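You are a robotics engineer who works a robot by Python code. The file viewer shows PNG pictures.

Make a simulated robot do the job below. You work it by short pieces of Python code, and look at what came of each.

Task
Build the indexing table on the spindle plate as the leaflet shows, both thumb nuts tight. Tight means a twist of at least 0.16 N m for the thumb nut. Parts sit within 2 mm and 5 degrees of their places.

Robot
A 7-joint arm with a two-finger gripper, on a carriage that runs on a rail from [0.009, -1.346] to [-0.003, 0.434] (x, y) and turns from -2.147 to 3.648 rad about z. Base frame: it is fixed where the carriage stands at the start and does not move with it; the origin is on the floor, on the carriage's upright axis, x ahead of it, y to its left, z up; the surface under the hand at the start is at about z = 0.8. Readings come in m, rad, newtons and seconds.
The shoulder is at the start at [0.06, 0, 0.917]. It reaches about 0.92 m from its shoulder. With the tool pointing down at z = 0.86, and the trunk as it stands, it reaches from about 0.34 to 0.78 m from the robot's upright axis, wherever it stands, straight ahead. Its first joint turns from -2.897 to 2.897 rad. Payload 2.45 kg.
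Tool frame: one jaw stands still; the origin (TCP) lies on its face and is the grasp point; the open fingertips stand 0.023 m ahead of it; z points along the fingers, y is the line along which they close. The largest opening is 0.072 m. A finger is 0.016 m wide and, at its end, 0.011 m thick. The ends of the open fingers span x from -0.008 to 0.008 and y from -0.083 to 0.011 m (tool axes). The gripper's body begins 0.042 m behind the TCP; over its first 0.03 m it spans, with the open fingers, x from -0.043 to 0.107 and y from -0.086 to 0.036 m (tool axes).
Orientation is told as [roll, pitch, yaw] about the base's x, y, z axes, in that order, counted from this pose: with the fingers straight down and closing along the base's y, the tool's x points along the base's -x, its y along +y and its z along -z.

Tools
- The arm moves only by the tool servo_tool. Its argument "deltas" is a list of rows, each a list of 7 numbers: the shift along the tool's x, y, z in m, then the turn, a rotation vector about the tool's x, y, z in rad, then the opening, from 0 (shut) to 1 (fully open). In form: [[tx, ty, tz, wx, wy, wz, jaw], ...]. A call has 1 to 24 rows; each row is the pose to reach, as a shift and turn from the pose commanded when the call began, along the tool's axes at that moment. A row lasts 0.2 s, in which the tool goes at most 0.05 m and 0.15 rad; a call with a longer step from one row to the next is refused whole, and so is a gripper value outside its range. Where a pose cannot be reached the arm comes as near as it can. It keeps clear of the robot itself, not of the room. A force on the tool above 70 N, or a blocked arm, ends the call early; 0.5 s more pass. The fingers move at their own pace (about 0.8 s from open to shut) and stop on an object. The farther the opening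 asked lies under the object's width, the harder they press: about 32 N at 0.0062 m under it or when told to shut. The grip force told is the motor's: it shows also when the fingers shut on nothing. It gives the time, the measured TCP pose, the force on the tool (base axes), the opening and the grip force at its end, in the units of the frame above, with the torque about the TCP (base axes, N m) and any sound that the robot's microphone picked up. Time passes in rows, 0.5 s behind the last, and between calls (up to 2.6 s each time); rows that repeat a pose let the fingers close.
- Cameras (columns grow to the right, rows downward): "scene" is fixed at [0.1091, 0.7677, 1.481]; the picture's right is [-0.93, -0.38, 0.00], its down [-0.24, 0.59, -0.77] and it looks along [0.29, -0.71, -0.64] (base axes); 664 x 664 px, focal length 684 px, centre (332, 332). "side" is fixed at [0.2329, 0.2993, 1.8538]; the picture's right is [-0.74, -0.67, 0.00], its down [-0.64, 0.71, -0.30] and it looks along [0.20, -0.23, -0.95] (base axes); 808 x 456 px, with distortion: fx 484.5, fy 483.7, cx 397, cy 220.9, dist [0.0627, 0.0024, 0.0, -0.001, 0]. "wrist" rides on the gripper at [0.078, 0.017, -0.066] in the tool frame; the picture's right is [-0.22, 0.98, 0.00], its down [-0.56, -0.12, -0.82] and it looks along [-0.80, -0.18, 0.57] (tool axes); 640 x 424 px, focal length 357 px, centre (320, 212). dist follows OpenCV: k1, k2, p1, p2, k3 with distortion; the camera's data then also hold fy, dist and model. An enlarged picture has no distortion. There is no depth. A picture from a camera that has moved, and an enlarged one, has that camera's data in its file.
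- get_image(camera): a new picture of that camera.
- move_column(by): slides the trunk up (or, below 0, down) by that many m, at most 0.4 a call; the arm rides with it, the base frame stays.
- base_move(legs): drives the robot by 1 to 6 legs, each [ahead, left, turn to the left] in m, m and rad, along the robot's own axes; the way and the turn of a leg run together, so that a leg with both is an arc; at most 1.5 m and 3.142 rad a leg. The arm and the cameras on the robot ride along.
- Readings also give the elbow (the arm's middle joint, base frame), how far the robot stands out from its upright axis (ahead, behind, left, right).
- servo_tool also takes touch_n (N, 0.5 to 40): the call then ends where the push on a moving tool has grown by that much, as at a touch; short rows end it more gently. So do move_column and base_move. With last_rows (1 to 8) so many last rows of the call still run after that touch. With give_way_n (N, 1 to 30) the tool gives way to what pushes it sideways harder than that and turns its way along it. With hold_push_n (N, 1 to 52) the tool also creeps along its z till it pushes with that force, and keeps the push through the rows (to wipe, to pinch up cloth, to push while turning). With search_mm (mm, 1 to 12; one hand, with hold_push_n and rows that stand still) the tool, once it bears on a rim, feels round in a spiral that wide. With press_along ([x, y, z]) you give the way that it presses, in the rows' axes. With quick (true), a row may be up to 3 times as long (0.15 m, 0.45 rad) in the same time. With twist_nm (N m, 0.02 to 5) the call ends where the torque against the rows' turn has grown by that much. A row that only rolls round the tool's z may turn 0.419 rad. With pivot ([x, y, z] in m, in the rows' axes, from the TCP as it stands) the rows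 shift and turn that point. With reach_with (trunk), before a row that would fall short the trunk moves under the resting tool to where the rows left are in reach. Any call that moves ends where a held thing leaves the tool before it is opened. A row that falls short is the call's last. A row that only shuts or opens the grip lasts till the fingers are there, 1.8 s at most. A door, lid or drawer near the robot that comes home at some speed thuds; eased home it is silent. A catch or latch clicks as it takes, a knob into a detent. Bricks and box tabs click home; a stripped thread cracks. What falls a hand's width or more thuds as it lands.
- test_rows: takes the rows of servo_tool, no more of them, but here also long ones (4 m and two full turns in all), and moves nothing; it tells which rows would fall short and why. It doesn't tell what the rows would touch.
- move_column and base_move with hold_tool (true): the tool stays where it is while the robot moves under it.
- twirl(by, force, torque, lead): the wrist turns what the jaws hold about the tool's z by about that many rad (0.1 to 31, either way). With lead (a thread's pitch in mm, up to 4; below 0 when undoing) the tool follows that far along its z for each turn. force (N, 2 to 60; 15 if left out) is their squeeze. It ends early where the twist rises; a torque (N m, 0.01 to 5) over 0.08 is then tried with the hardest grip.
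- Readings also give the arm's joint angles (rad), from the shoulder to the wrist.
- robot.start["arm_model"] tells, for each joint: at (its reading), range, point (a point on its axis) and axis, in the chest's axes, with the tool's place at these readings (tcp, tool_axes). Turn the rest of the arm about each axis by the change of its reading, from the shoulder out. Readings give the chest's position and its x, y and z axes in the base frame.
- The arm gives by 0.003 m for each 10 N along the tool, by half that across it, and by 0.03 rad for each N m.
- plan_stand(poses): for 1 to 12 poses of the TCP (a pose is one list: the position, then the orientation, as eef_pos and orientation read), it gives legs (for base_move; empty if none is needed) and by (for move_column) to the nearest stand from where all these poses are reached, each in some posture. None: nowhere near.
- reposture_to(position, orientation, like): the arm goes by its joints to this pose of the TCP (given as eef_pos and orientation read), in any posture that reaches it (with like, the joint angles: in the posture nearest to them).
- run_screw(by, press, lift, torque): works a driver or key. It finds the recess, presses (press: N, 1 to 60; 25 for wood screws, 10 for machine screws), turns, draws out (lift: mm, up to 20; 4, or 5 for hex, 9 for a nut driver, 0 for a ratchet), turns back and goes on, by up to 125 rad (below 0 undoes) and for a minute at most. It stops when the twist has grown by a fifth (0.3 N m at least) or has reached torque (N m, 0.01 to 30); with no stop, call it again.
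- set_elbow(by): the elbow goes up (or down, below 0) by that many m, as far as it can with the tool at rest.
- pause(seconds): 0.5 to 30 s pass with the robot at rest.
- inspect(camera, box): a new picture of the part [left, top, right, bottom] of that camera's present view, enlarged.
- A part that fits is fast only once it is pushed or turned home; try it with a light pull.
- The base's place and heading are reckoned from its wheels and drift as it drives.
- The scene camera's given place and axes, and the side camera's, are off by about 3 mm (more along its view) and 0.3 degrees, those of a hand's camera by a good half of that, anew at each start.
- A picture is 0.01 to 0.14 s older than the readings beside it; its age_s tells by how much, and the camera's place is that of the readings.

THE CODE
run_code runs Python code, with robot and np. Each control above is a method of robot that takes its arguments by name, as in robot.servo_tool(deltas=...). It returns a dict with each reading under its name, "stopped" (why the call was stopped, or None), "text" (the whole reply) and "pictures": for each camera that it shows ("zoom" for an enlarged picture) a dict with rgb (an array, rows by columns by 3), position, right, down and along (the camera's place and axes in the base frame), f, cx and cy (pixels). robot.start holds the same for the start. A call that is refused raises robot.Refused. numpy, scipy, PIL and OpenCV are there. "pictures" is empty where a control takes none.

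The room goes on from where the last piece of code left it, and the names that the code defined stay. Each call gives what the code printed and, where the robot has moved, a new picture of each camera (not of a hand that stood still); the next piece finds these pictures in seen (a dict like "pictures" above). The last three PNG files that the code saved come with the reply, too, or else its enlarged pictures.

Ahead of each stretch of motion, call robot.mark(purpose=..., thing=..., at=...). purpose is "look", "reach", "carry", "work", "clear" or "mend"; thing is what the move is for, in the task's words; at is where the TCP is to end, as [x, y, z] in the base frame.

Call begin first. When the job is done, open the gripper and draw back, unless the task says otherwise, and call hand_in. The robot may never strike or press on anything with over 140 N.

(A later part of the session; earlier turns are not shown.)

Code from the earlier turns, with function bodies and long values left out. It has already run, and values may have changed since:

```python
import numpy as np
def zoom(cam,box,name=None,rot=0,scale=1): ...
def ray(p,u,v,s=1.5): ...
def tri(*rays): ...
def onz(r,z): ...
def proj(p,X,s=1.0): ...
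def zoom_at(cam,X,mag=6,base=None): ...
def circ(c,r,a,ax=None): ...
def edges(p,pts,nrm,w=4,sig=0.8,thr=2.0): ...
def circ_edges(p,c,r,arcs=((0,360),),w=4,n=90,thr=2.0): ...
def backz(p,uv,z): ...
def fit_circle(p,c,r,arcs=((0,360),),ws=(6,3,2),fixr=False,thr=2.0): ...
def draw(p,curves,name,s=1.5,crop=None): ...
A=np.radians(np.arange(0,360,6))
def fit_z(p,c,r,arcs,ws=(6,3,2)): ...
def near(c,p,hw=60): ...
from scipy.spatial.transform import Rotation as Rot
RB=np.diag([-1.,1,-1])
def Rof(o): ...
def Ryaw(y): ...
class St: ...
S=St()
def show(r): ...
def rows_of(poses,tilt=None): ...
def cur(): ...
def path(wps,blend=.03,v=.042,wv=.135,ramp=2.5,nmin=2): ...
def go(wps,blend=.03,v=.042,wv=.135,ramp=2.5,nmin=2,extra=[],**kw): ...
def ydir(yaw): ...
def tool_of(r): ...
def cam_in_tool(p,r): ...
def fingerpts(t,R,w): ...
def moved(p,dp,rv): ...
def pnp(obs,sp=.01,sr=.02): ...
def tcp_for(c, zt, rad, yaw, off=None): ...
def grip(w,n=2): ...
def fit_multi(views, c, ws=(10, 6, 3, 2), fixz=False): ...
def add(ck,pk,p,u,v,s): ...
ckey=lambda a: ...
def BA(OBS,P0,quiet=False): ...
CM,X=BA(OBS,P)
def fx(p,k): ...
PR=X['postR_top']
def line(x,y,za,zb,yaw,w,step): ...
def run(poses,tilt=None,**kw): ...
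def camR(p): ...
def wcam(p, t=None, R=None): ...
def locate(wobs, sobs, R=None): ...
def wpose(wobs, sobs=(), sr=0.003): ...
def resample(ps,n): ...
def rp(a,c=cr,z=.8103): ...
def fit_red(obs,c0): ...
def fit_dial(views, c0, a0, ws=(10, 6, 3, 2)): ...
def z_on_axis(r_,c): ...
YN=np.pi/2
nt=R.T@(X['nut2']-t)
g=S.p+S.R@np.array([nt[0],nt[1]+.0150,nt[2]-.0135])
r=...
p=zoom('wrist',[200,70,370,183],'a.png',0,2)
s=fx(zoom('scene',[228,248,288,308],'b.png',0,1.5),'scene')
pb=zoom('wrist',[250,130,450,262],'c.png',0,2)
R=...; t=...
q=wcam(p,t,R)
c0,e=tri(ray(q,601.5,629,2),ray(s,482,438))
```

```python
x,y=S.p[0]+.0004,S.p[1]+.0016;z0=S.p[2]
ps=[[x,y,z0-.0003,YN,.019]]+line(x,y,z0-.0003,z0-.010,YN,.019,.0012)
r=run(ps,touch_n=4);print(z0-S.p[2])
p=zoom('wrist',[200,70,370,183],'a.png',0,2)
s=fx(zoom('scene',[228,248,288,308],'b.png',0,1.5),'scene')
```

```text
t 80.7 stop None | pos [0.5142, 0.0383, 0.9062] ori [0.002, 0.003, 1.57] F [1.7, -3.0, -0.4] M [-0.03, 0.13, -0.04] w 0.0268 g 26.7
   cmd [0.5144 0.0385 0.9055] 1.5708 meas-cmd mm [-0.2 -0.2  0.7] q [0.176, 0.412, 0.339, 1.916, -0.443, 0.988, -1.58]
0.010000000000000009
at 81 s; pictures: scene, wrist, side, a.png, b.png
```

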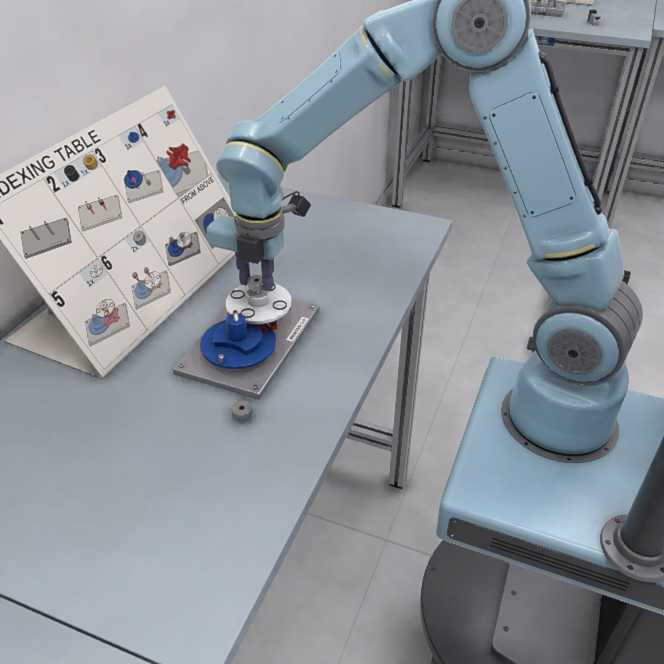

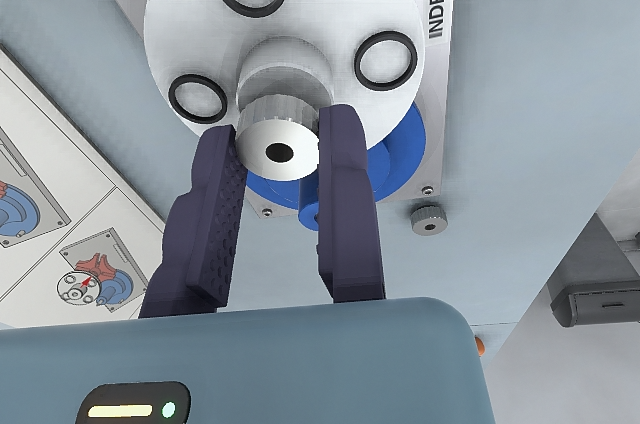

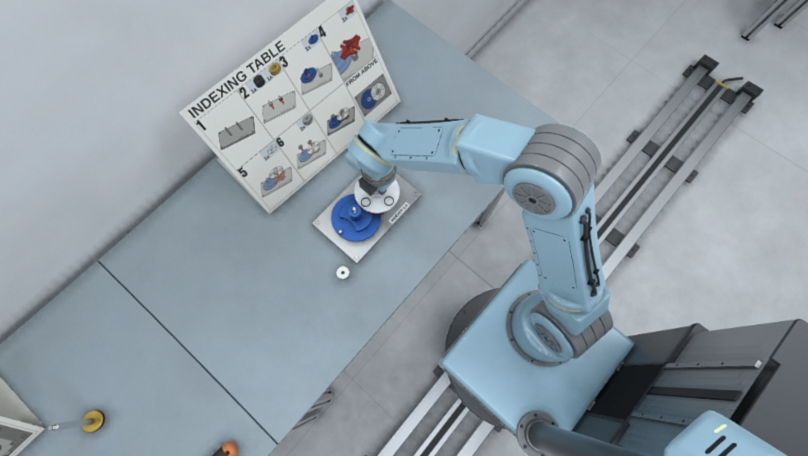

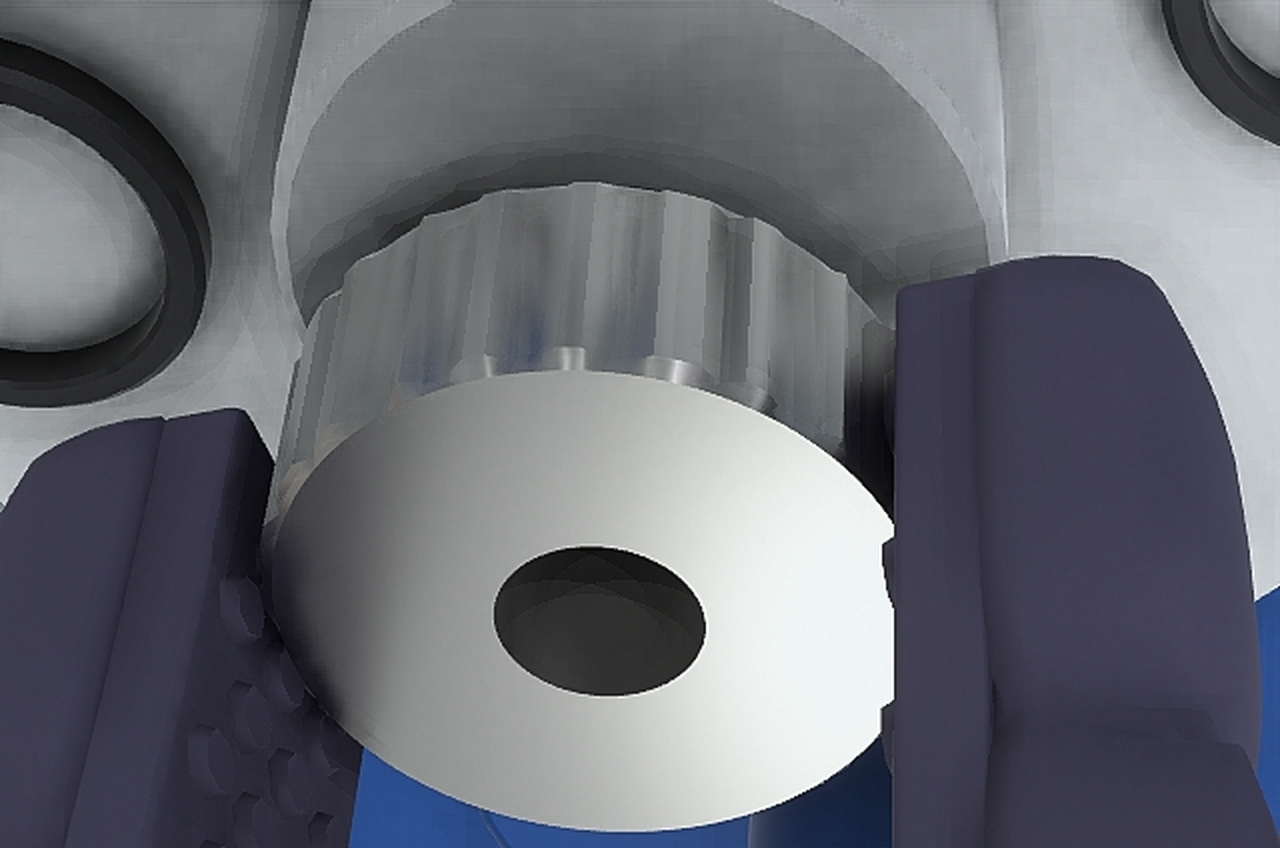

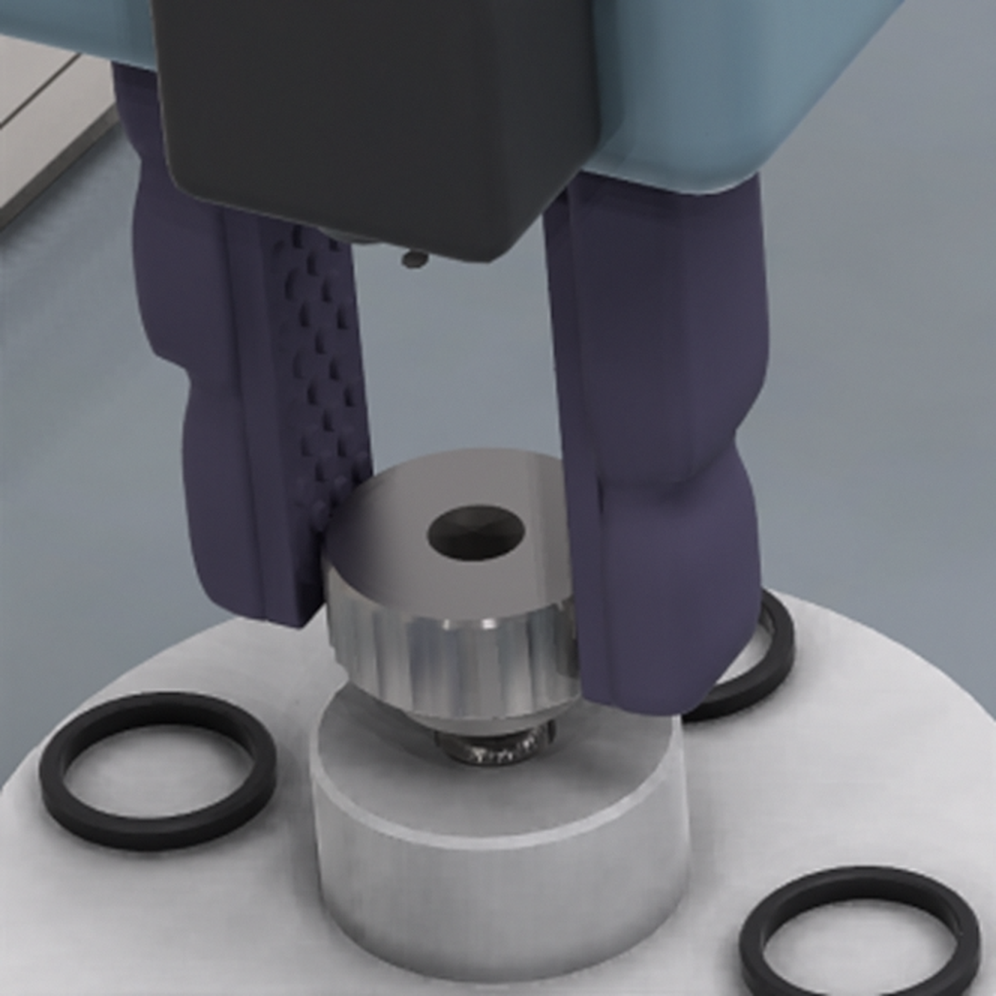

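```python
x,y=S.p[0]+.0002,S.p[1]-.0007;z0=S.p[2]
ps=[[x,y,z0-.0005,YN,.019]]+line(x,y,z0-.0005,z0-.007,YN,.019,.0011)
r=run(ps,touch_n=4);print(z0-S.p[2])
p=zoom('wrist',[200,70,370,183],'a.png',0,2)
s=fx(zoom('scene',[228,248,288,308],'b.png',0,1.5),'scene')
def nut_z(s,post,z0):
    c,res,n=fit_multi([(s,0,.01335,((-60,-5),(260,300))),(s,0,.0043,((0,360),))],[post[0],post[1],z0],ws=(8,5,3,2),fixz=True)
    o,dd=ray(s,*proj(s,c)[0],1);z=z_on_axis((o,dd),post);lat=np.cross(dd[:2]/np.linalg.norm(dd[:2]),(c-post)[:2])
    return z,lat,res,n
```

```text
t 82.0 stop stopped in row 4: the force on the tool changed by as much as was asked; the commanded pose now lies on the row's line, as far along as the tool got | pos [0.5141, 0.0382, 0.9061] ori [0.0, 0.001, 1.571] F [0.2, 0.3, 0.9] M [-0.04, 0.02, 0.02] w 0.0268 g 26.2
   cmd [0.5144 0.0385 0.9055] 1.5708 meas-cmd mm [-0.3 -0.3  0.6] q [0.178, 0.41, 0.339, 1.918, -0.442, 0.984, -1.581]
0.0
at 82 s; pictures: scene, wrist, side, a.png, b.png
```

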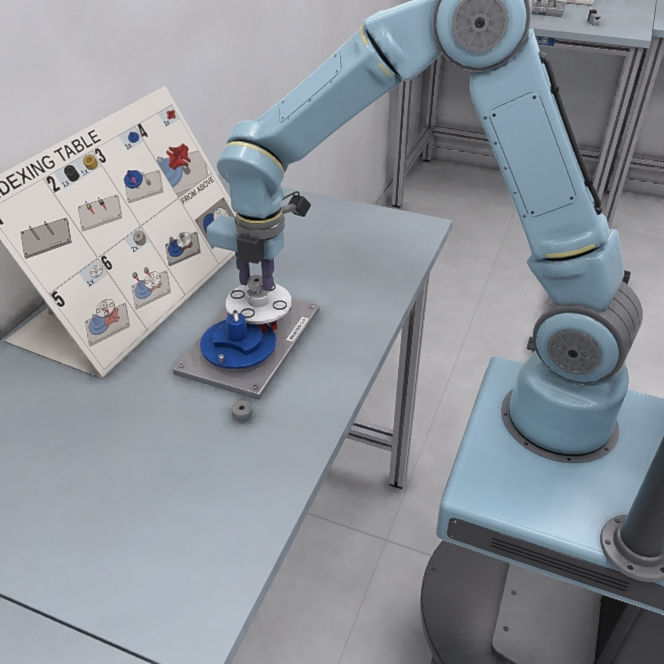

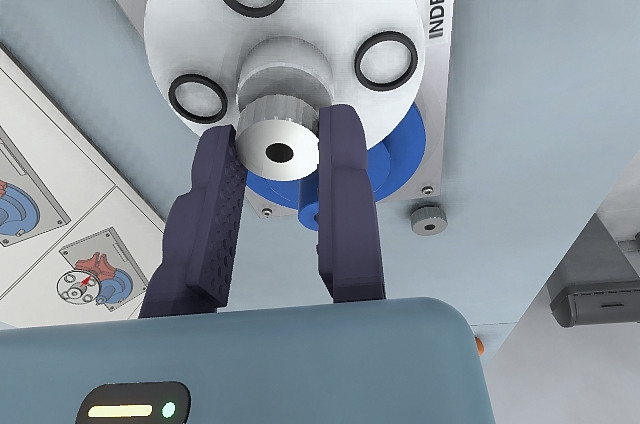

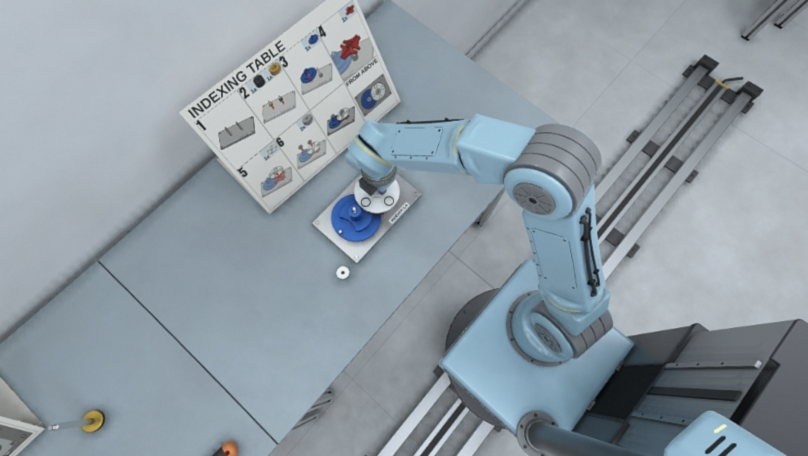

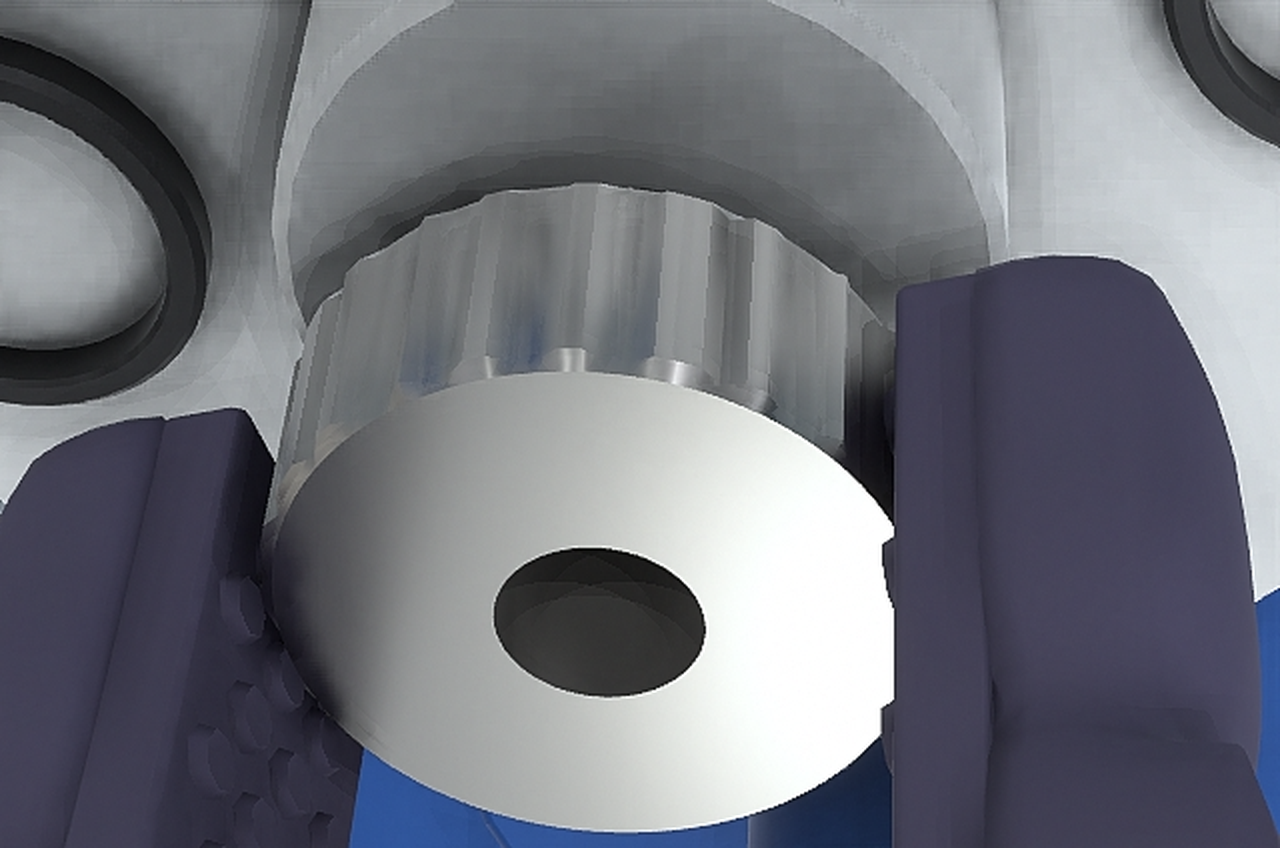

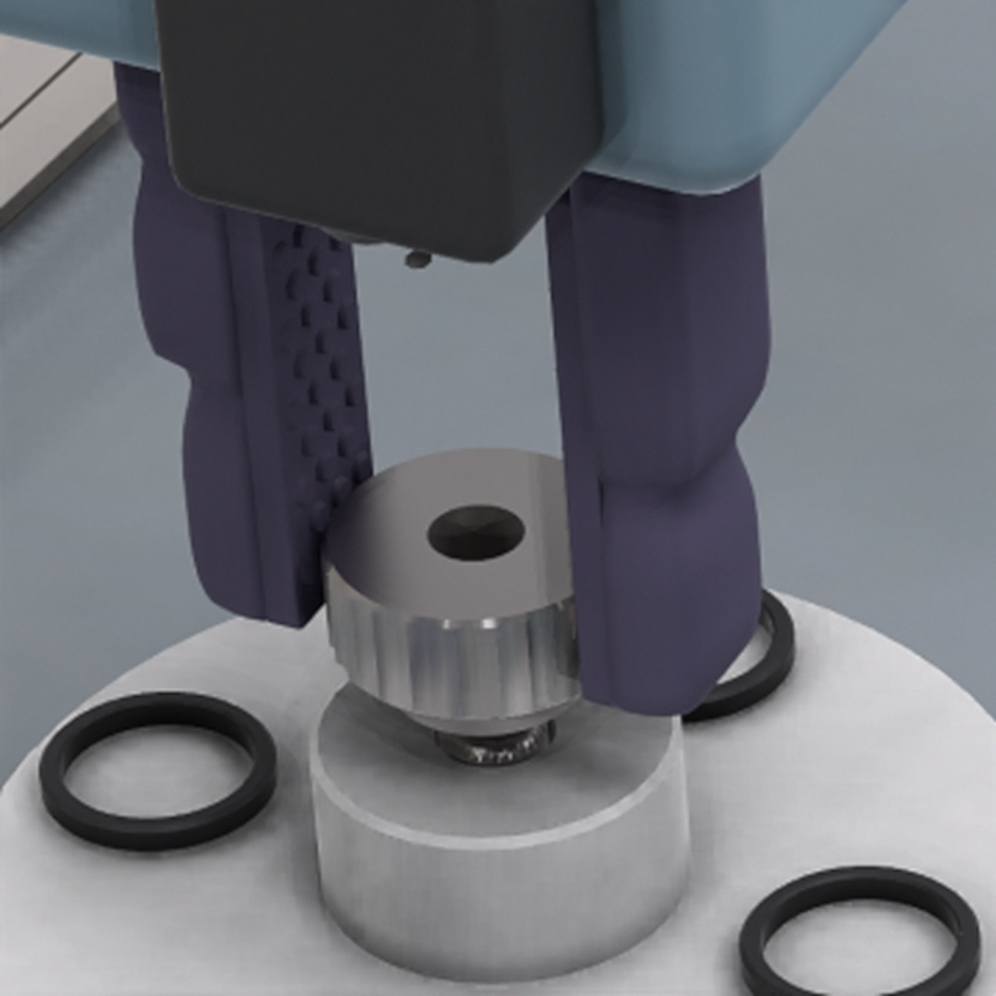

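```python
print(nut_z(s,PR,.894))
def sync(r):
    S.r=r;m=np.array(r['eef_pos'],float);S.p=m;S.yaw=S.yaw+((r['orientation'][2]-S.yaw+np.pi)%(2*np.pi)-np.pi);S.R=Ryaw(S.yaw);S.w=r['gripper_width'];print(r['text'])
robot.mark(purpose='work',thing='thumb nut',at=[.5146,.0378,.899])
r=robot.twirl(by=12.6,force=15,torque=.24,lead=1.25);sync(r)
p=zoom('wrist',[200,70,370,183],'a.png',0,2)
s=fx(zoom('scene',[228,248,288,308],'b.png',0,1.5),'scene')
```

```text
(np.float64(0.8939357275688659), array(0.0001), 3.166839723946907e-05, [31, 120])
time: 124.1
eef_pos: [0.5156, 0.0327, 0.9038]
orientation: [0.026, -0.004, 2.171]
contact_force: [-1.3, 1.2, -0.7]
moment: [0.01, 0.05, 0.05]
gripper_width: 0.0268
grip_force: 31.4
joint angles: [-0.958, 0.981, -1.499, 1.908, 0.525, 1.592, 2.787]
elbow: [0.2874, 0.2558, 1.1408]
trunk travel left (down, up): [-0.401, 0.189]
robot x, y, heading: [0.0025, -0.002, 0.005]
stands out: [0.594, 0.228, 0.645, 1.557]
chest position: [-0.0006, -0.0012, 0.9193]
chest axes: [[1.0, 0.0, 0.0], [0.0, 1.0, 0.0], [0.0, 0.0, 1.0]]
fingers rolled: 6.056
strokes: 7
stopped: the arm has no room for the strokes
at 124 s; pictures: scene, wrist, side, a.png, b.png
```

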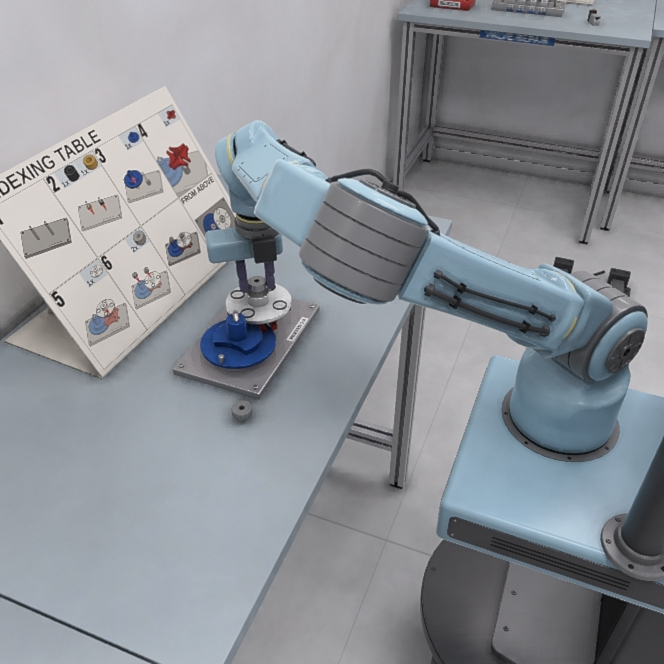

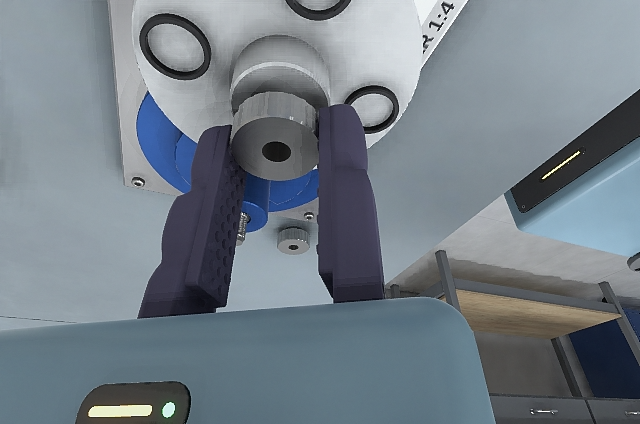

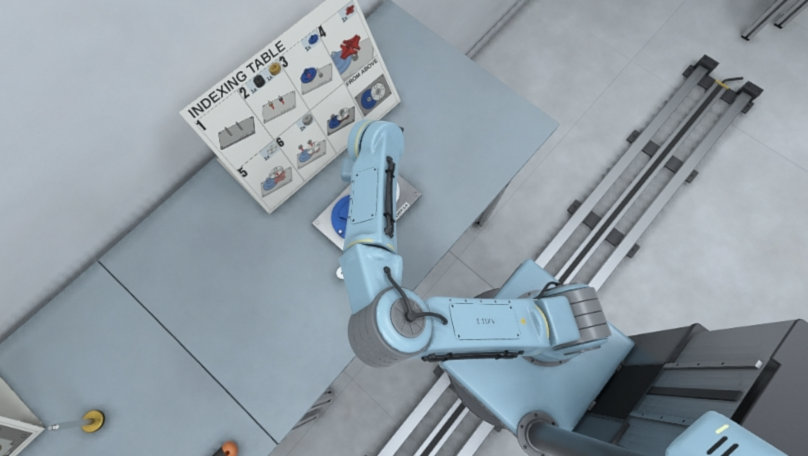

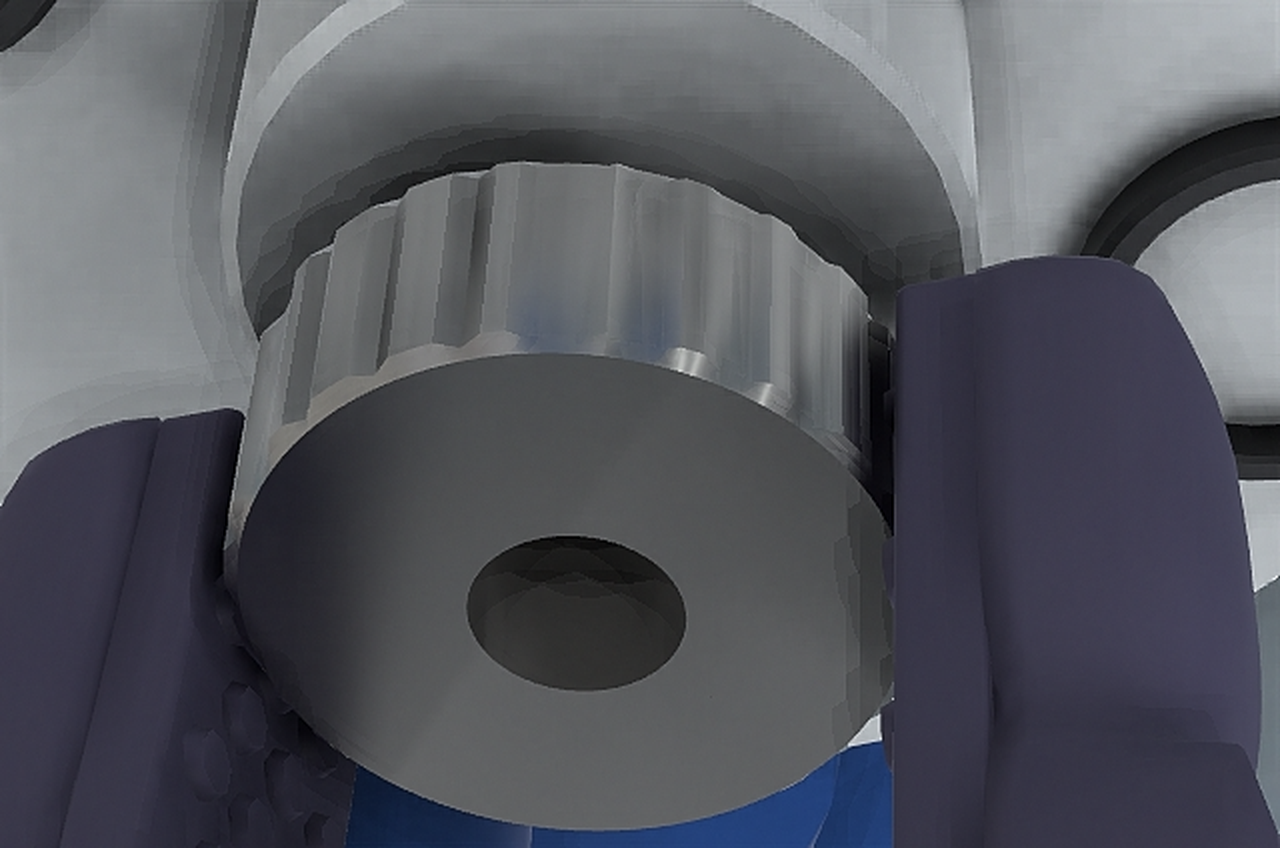

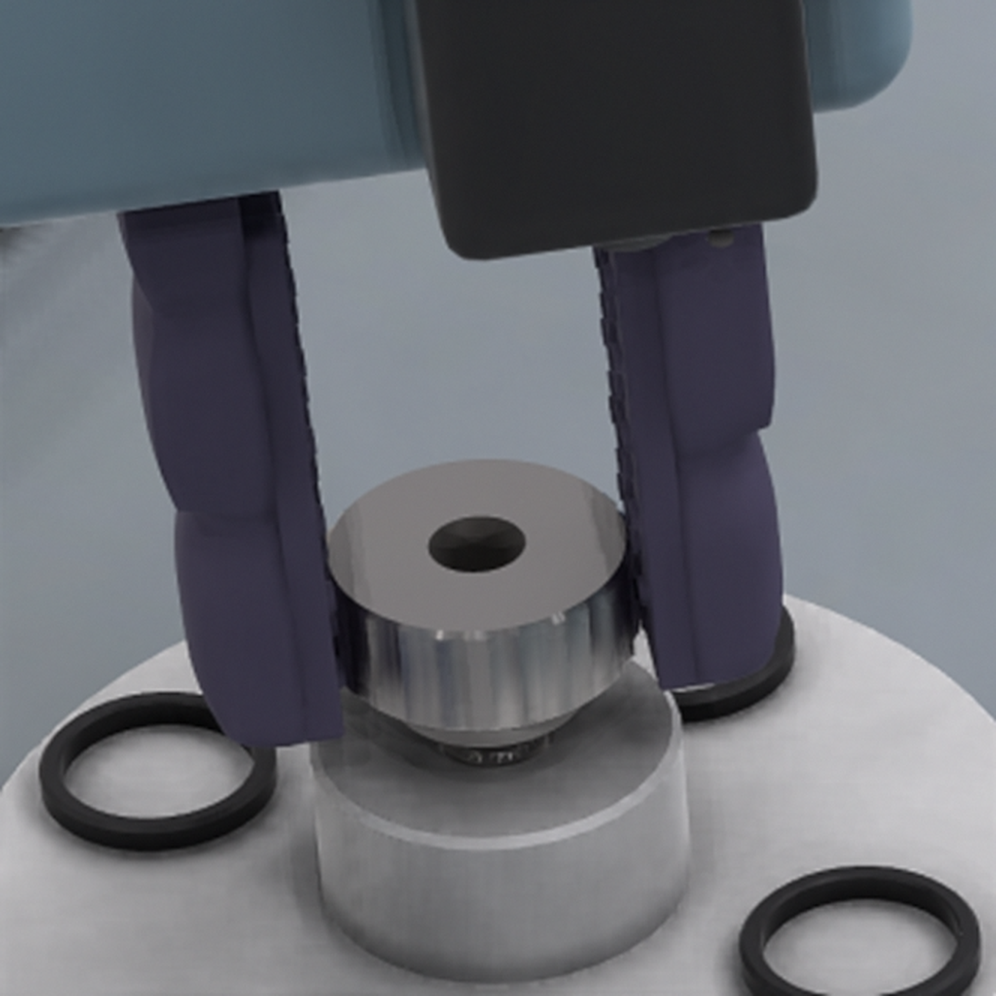

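```python
S.yaw=2.171-2*np.pi;S.R=Rof(r['orientation'])
nz=nut_z(s,PR,.8927);print(nz)
pb=zoom('wrist',[120,150,330,289],'a.png',0,2)
print(robot.test_rows(deltas=[[0,0,0,0,0,0,.3]])['text'])
print(robot.test_rows(deltas=[[0,0,0,0,0,-2,.5],[0,0,0,0,0,-4,.5],[0,0,0,0,0,-5.9,.5]])['text'])
```

```text
(np.float64(0.892685386763452), array(0.0001), 3.1457129535972586e-05, [33, 120])
every row is in reach
every row is in reach
at 124 s; pictures: scene, wrist, side, a.png
```

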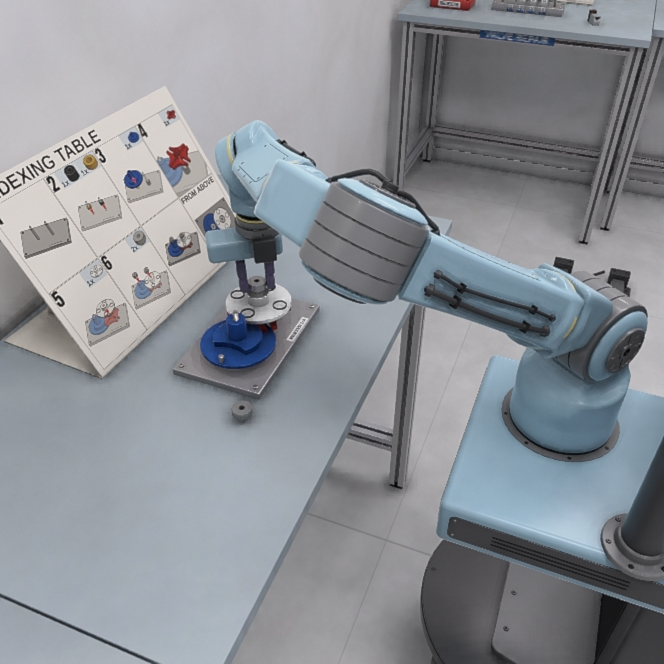

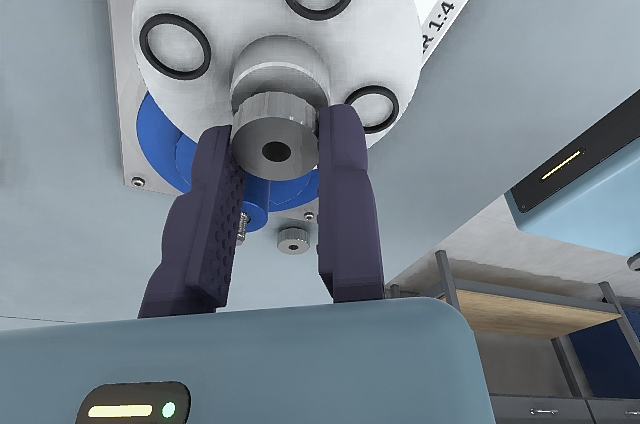

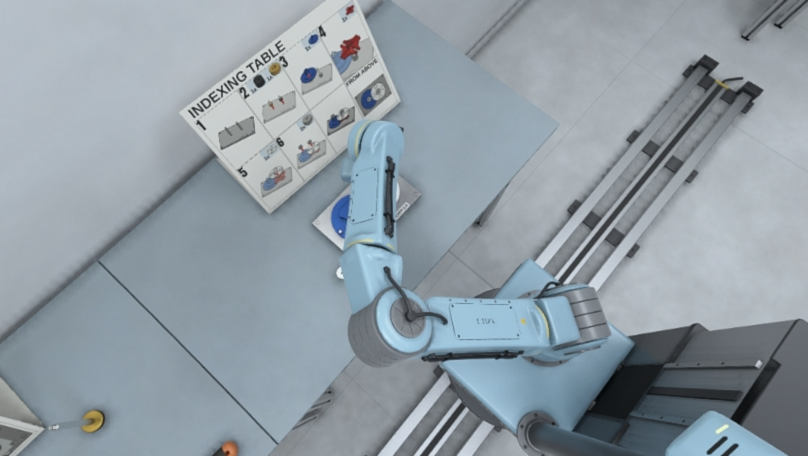

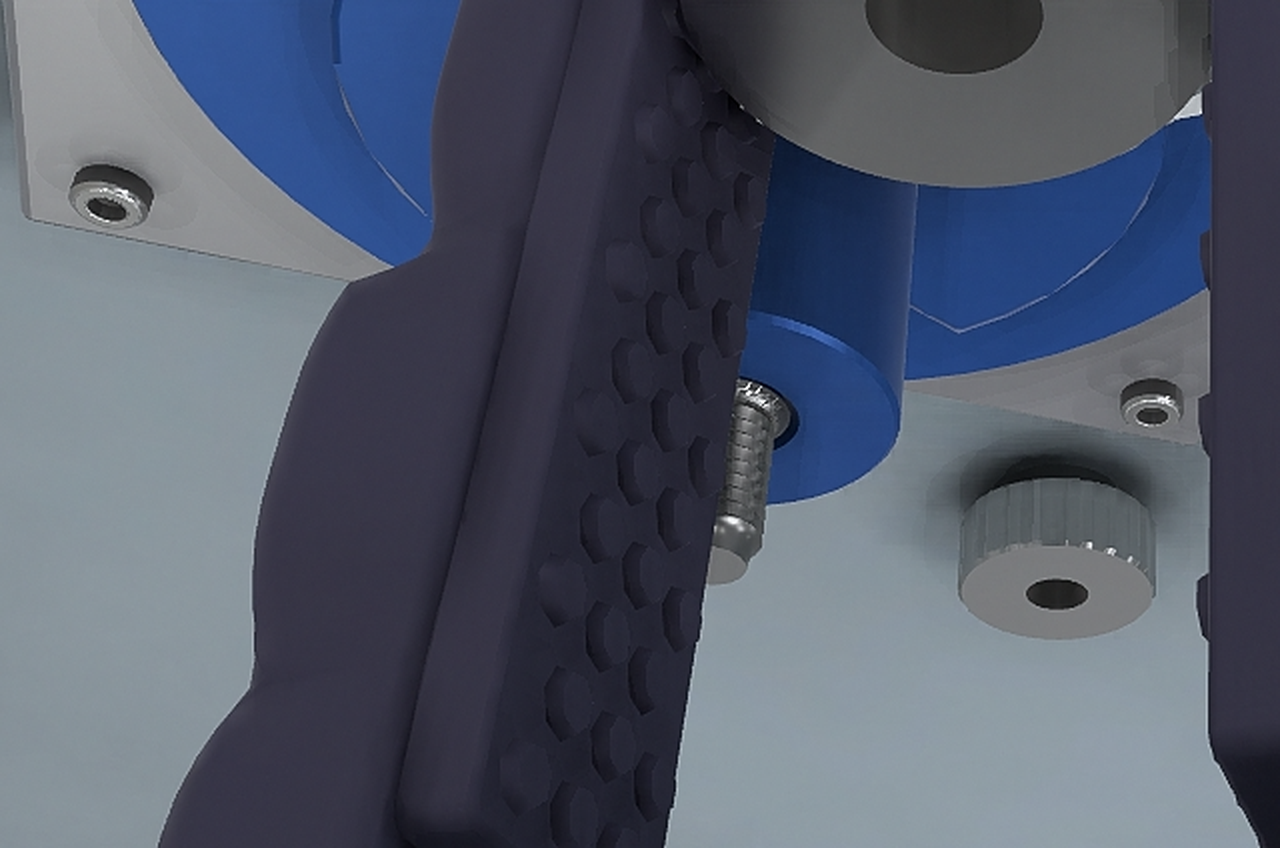

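```python
NT=np.array([PR[0],PR[1],.8927])
t,R=wpose([(p,NT,576.5,615,2),(pb,X['s_farL'],108,209,2),(pb,X['s_nearL'],1152.5,415,2),(pb,X['nut1'],1057,593.5,2)],[(s,[-.008,.0003,.023],662,690,1.5),(s,[-.008,-.0281,.023],342,738,1.5)],sr=.01)
print('nut in tool',R.T@(NT-t)*1000,Rot.from_matrix(R@RB).as_euler('xyz'))
print('axis in arm frame from reading',S.p+S.R@(R.T@(NT-t)))
```

```text
tcp [0.5134 0.0351 0.9054] off [-2.2247  2.4366  1.5639] rot [ 0.0022 -0.0007 -0.0019] res [0.18 0.2  0.32 0.39 0.03 0.26]
nut in tool [  3.1966 -13.9169  12.314 ] [ 0.0242 -0.0054  2.1691]
axis in arm frame from reading [0.5286 0.0378 0.8911]
at 124 s; pictures: none, as the robot has not moved
```

```python
AX=np.array([.5286,.0374]);RN=.0135
def at_nut(yaw,z,gap,w): return [*(AX+(RN+gap)*ydir(yaw)[:2]),z,yaw,w]
robot.mark(purpose='mend',thing='thumb nut',at=at_nut(np.radians(120),.9043,.004,0)[:3])
y0=S.yaw;first=[*S.p,y0,.036]
rows=[[0,0,0,0,0,0,.5]]+rows_of([at_nut(y0+.05,.9043,.004,.036),at_nut(y0+.18,.9043,.004,.036)])
r=robot.servo_tool(deltas=rows);l=at_nut(y0+.18,.9043,.004,.036);S.p=np.array(l[:3]);S.yaw=l[3];S.R=Ryaw(S.yaw);S.w=.036;S.r=r;show(r)
```

```text
t 125.3 stop None | pos [0.5151, 0.0236, 0.9024] ori [-0.004, 0.004, 2.342] F [-0.3, -0.8, -0.2] M [-0.01, 0.01, -0.01] w 0.0359 g 0.0
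   cmd [0.5162 0.0251 0.9043] -3.9322 meas-cmd mm [-1.1 -1.5 -1.9] q [-0.942, 0.934, -1.464, 1.929, 0.55, 1.515, 2.634]
at 125 s; pictures: scene, wrist, side
```

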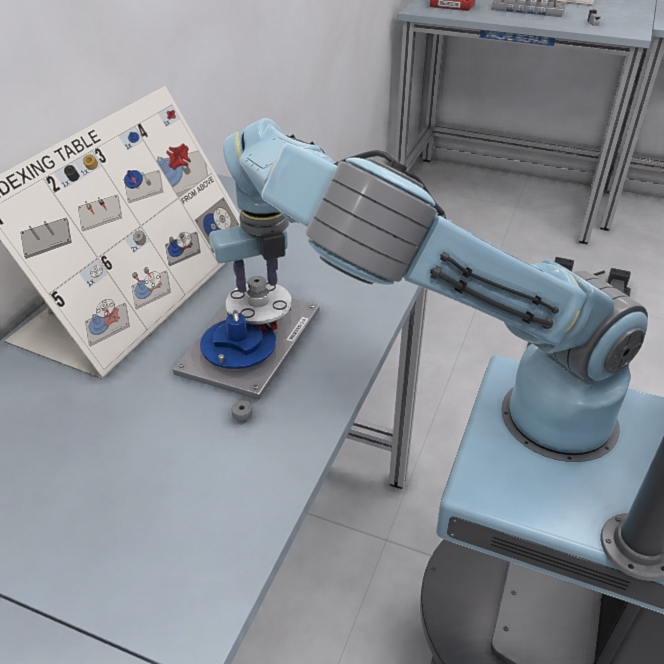

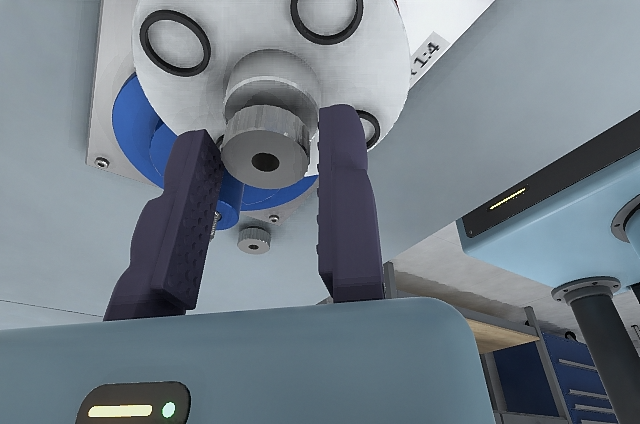

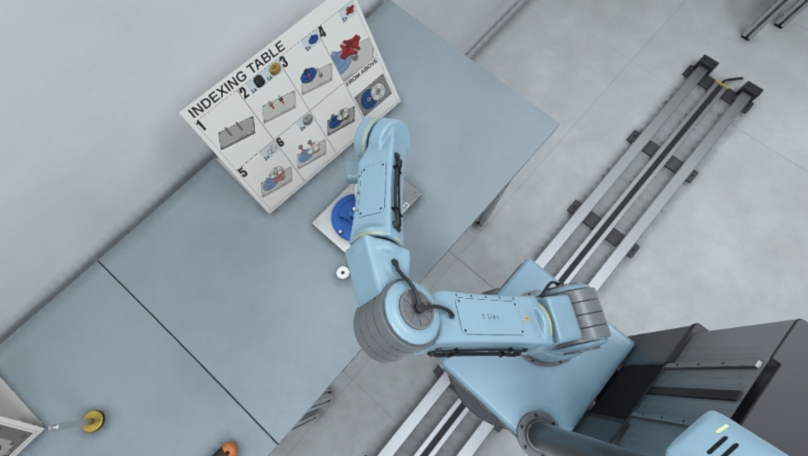

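```python
def prof(total,step,ramp=2):
    n=int(np.ceil(abs(total)/step+ramp/2+.01));vel=np.minimum(1,np.minimum(np.arange(n)+1,n-np.arange(n))/ramp);return total*np.cumsum(vel)/vel.sum()
def roll(to_yaw,rad,w,dz=0,step=.3,pre=[],**kw):
    # turn about a point rad behind the fixed jaw's face; dz is the descent over the whole turn
    tot=-(to_yaw-S.yaw);a=prof(tot,step);rows=pre+[[0,0,float(dz*x/tot),0,0,float(x),w/.072] for x in a]
    c=S.p-rad*ydir(S.yaw);y0=S.yaw
    r=robot.servo_tool(deltas=rows,pivot=[0,-rad,.0135],**kw)
    if r['stopped']:
        ks=np.array([r['orientation'][2]+2*np.pi*k for k in(-1,0,1)]);j7=r['joint angles'][6]
        to_yaw=float(ks[np.argmin(abs(ks+j7))])
    f=(to_yaw-y0)/(-tot);S.yaw=to_yaw;S.R=Ryaw(to_yaw);S.p=c+rad*ydir(to_yaw)-[0,0,dz*f];S.w=w;S.r=r;show(r);return r
YA=np.radians(115)
r=roll(YA,.0175,.036)
p=zoom('wrist',[180,90,350,203],'a.png',0,2)
s=fx(zoom('scene',[228,248,288,308],'b.png',0,1.5),'scene');print(nut_z(s,PR,.8927))
```

```text
Traceback (most recent call last):
  File "code65", line 14, in <module>
    r=roll(YA,.0175,.036)
  File "code65", line 8, in roll
    r=robot.servo_tool(deltas=rows,pivot=[0,-rad,.0135],**kw)
Refused: row 2 steps farther than a row can; nothing moved
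at 125 s; pictures: scene, wrist, side
```

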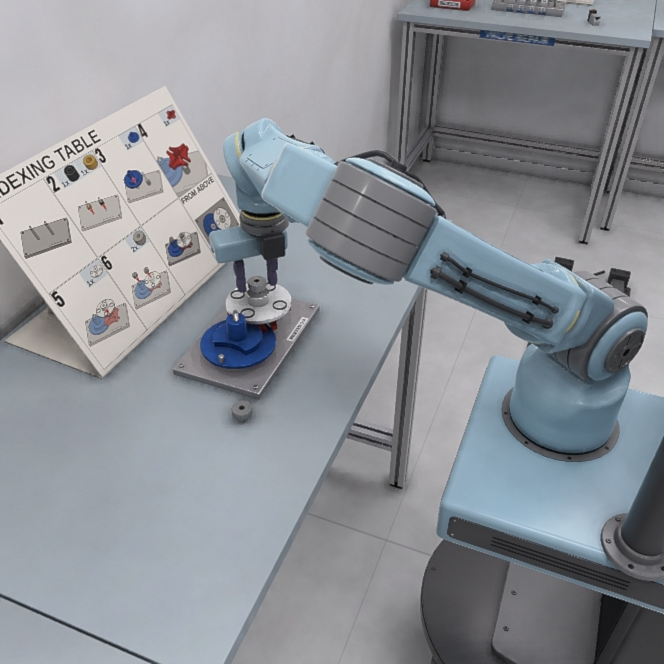

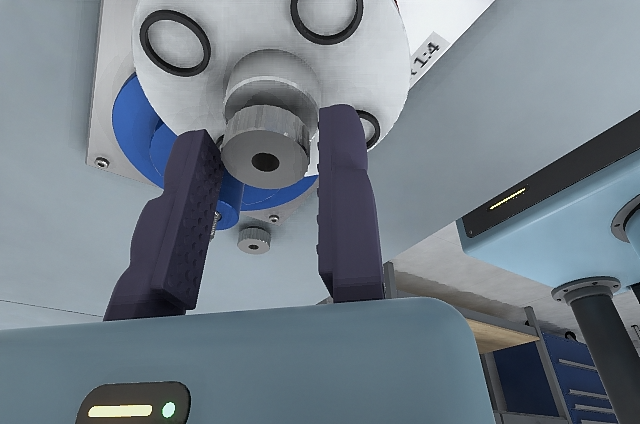

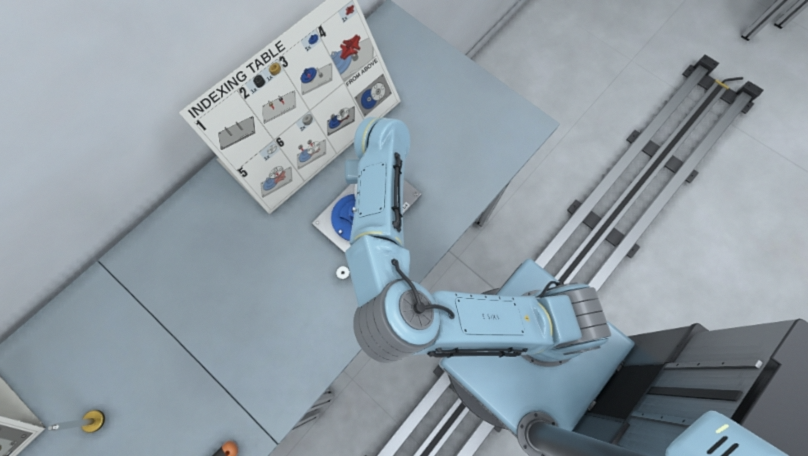

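```python
r=roll(YA,.0175,.036,step=.265,quick=True)
p=zoom('wrist',[180,90,350,203],'a.png',0,2)
s=fx(zoom('scene',[228,248,288,308],'b.png',0,1.5),'scene');print(nut_z(s,PR,.8927))
```

```text
t 130.5 stop None | pos [0.5126, 0.0295, 0.904] ori [0.002, 0.004, 2.008] F [0.1, 0.0, 0.1] M [0.0, -0.02, -0.01] w 0.0359 g 0.0
   cmd [0.5127 0.03   0.9043] 2.0071 meas-cmd mm [-0.1 -0.5 -0.3] q [0.063, 0.398, 0.164, 1.93, -0.344, 0.958, -2.112]
(np.float64(0.8926822697496634), array(0.0001), 3.181615663677695e-05, [33, 120])
at 131 s; pictures: scene, wrist, side, a.png, b.png
```

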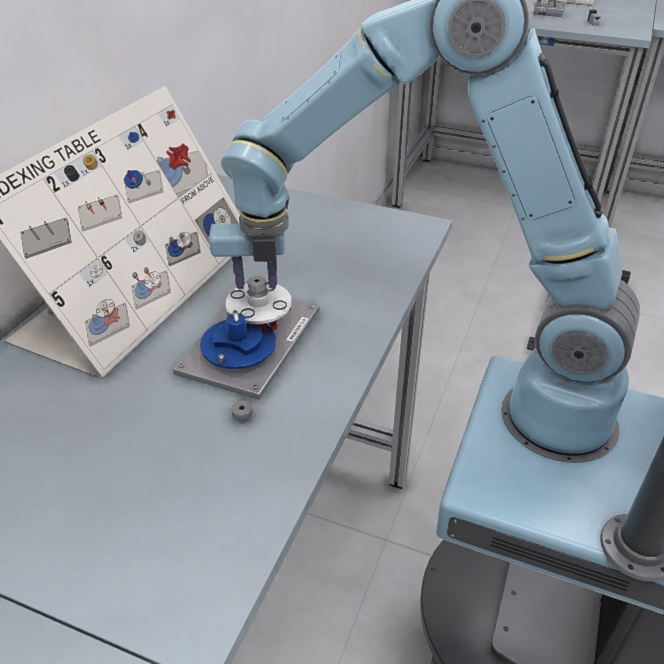

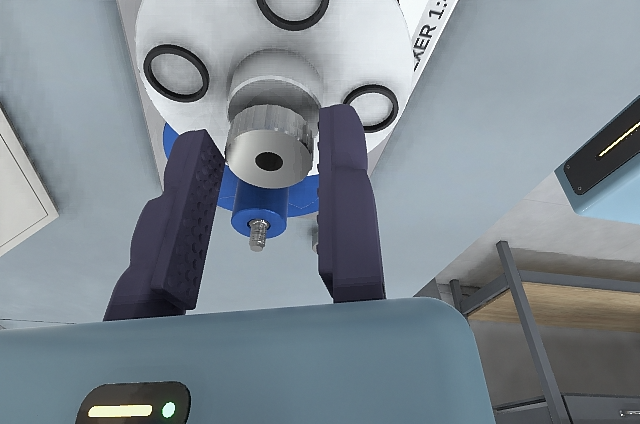

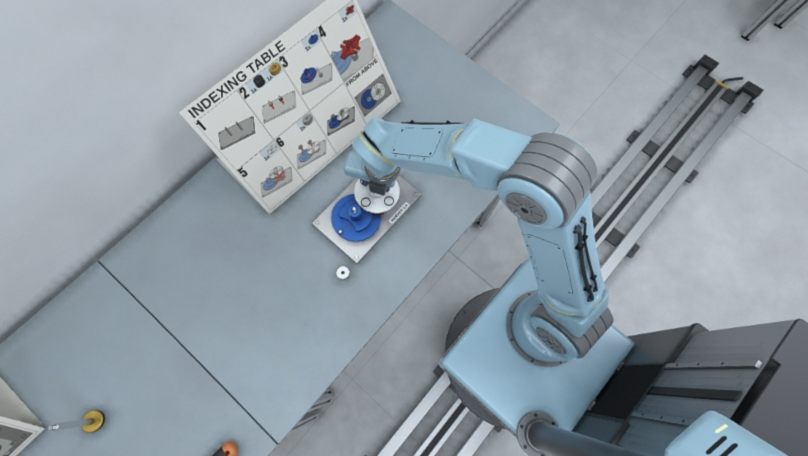

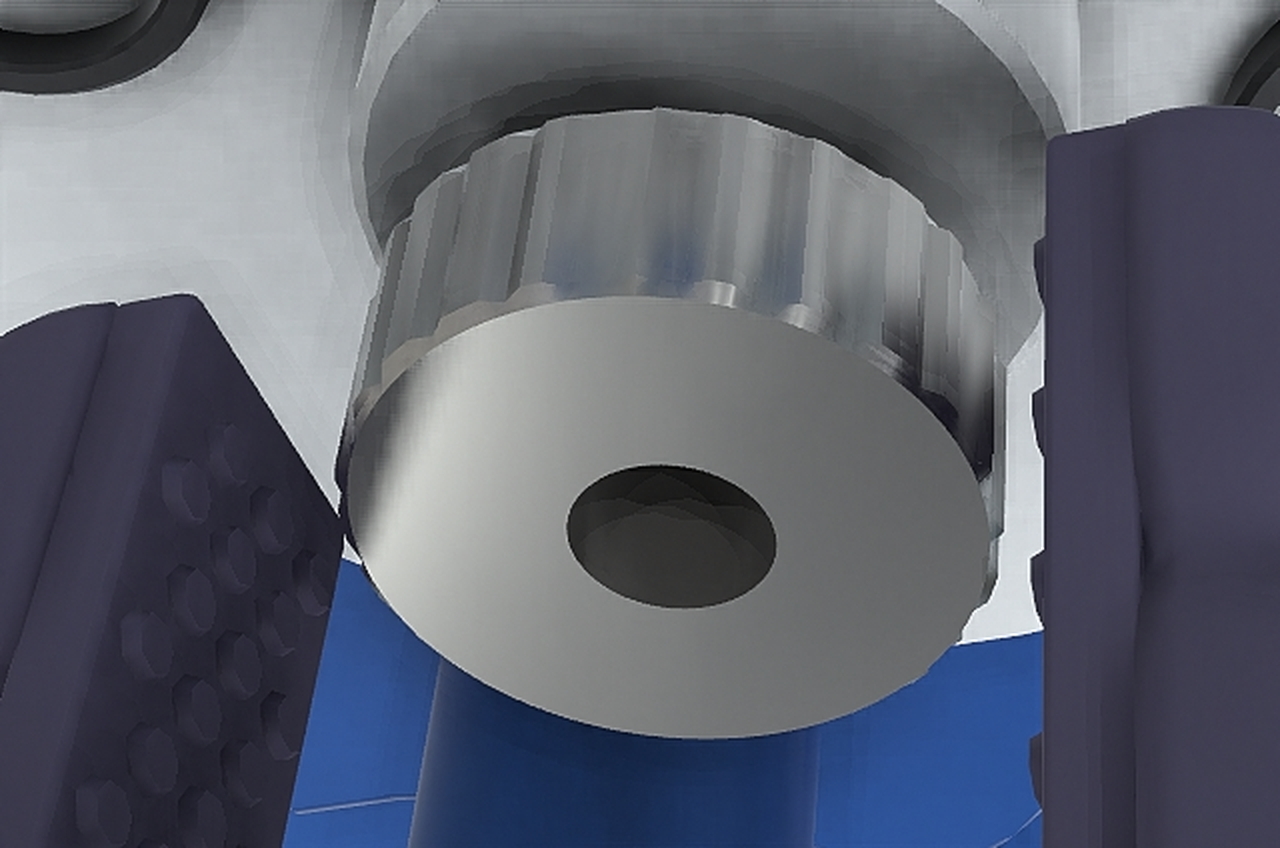

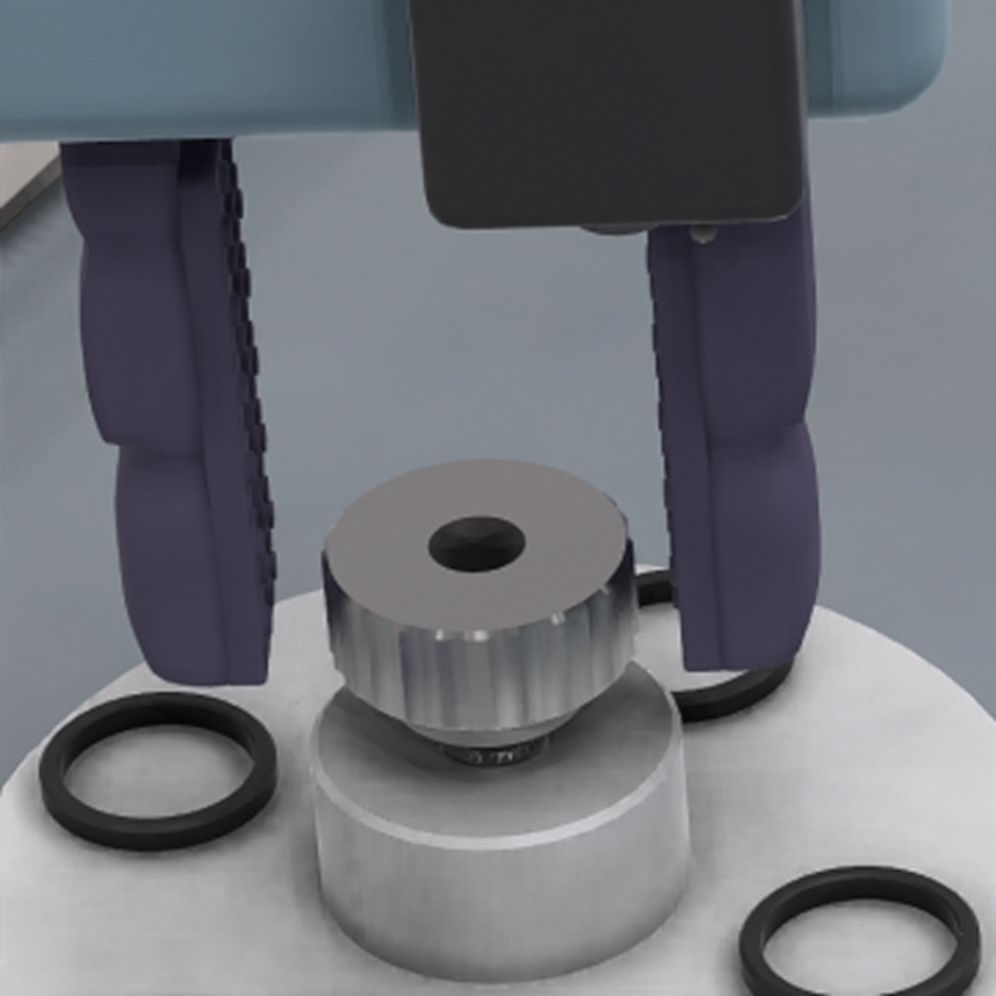

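```python
t,R=wpose([(p,NT,671.5,538,2)],[(s,[-.008,.0003,.023],684,670,1.5),(s,[-.008,-.0371,.023],266,684,1.5)],sr=.004)
nt=R.T@(NT-t);print('nut in tool',nt*1000,'axis',S.p+S.R@nt)
```

```text
tcp [0.5106 0.0316 0.906 ] off [-2.0901  1.6222  1.6805] rot [-0.      0.0001  0.    ] res [0.09 0.13 0.08]
nut in tool [ -1.137  -17.8964  13.2792] axis [0.5285 0.0386 0.891 ]
at 131 s; pictures: none, as the robot has not moved
```

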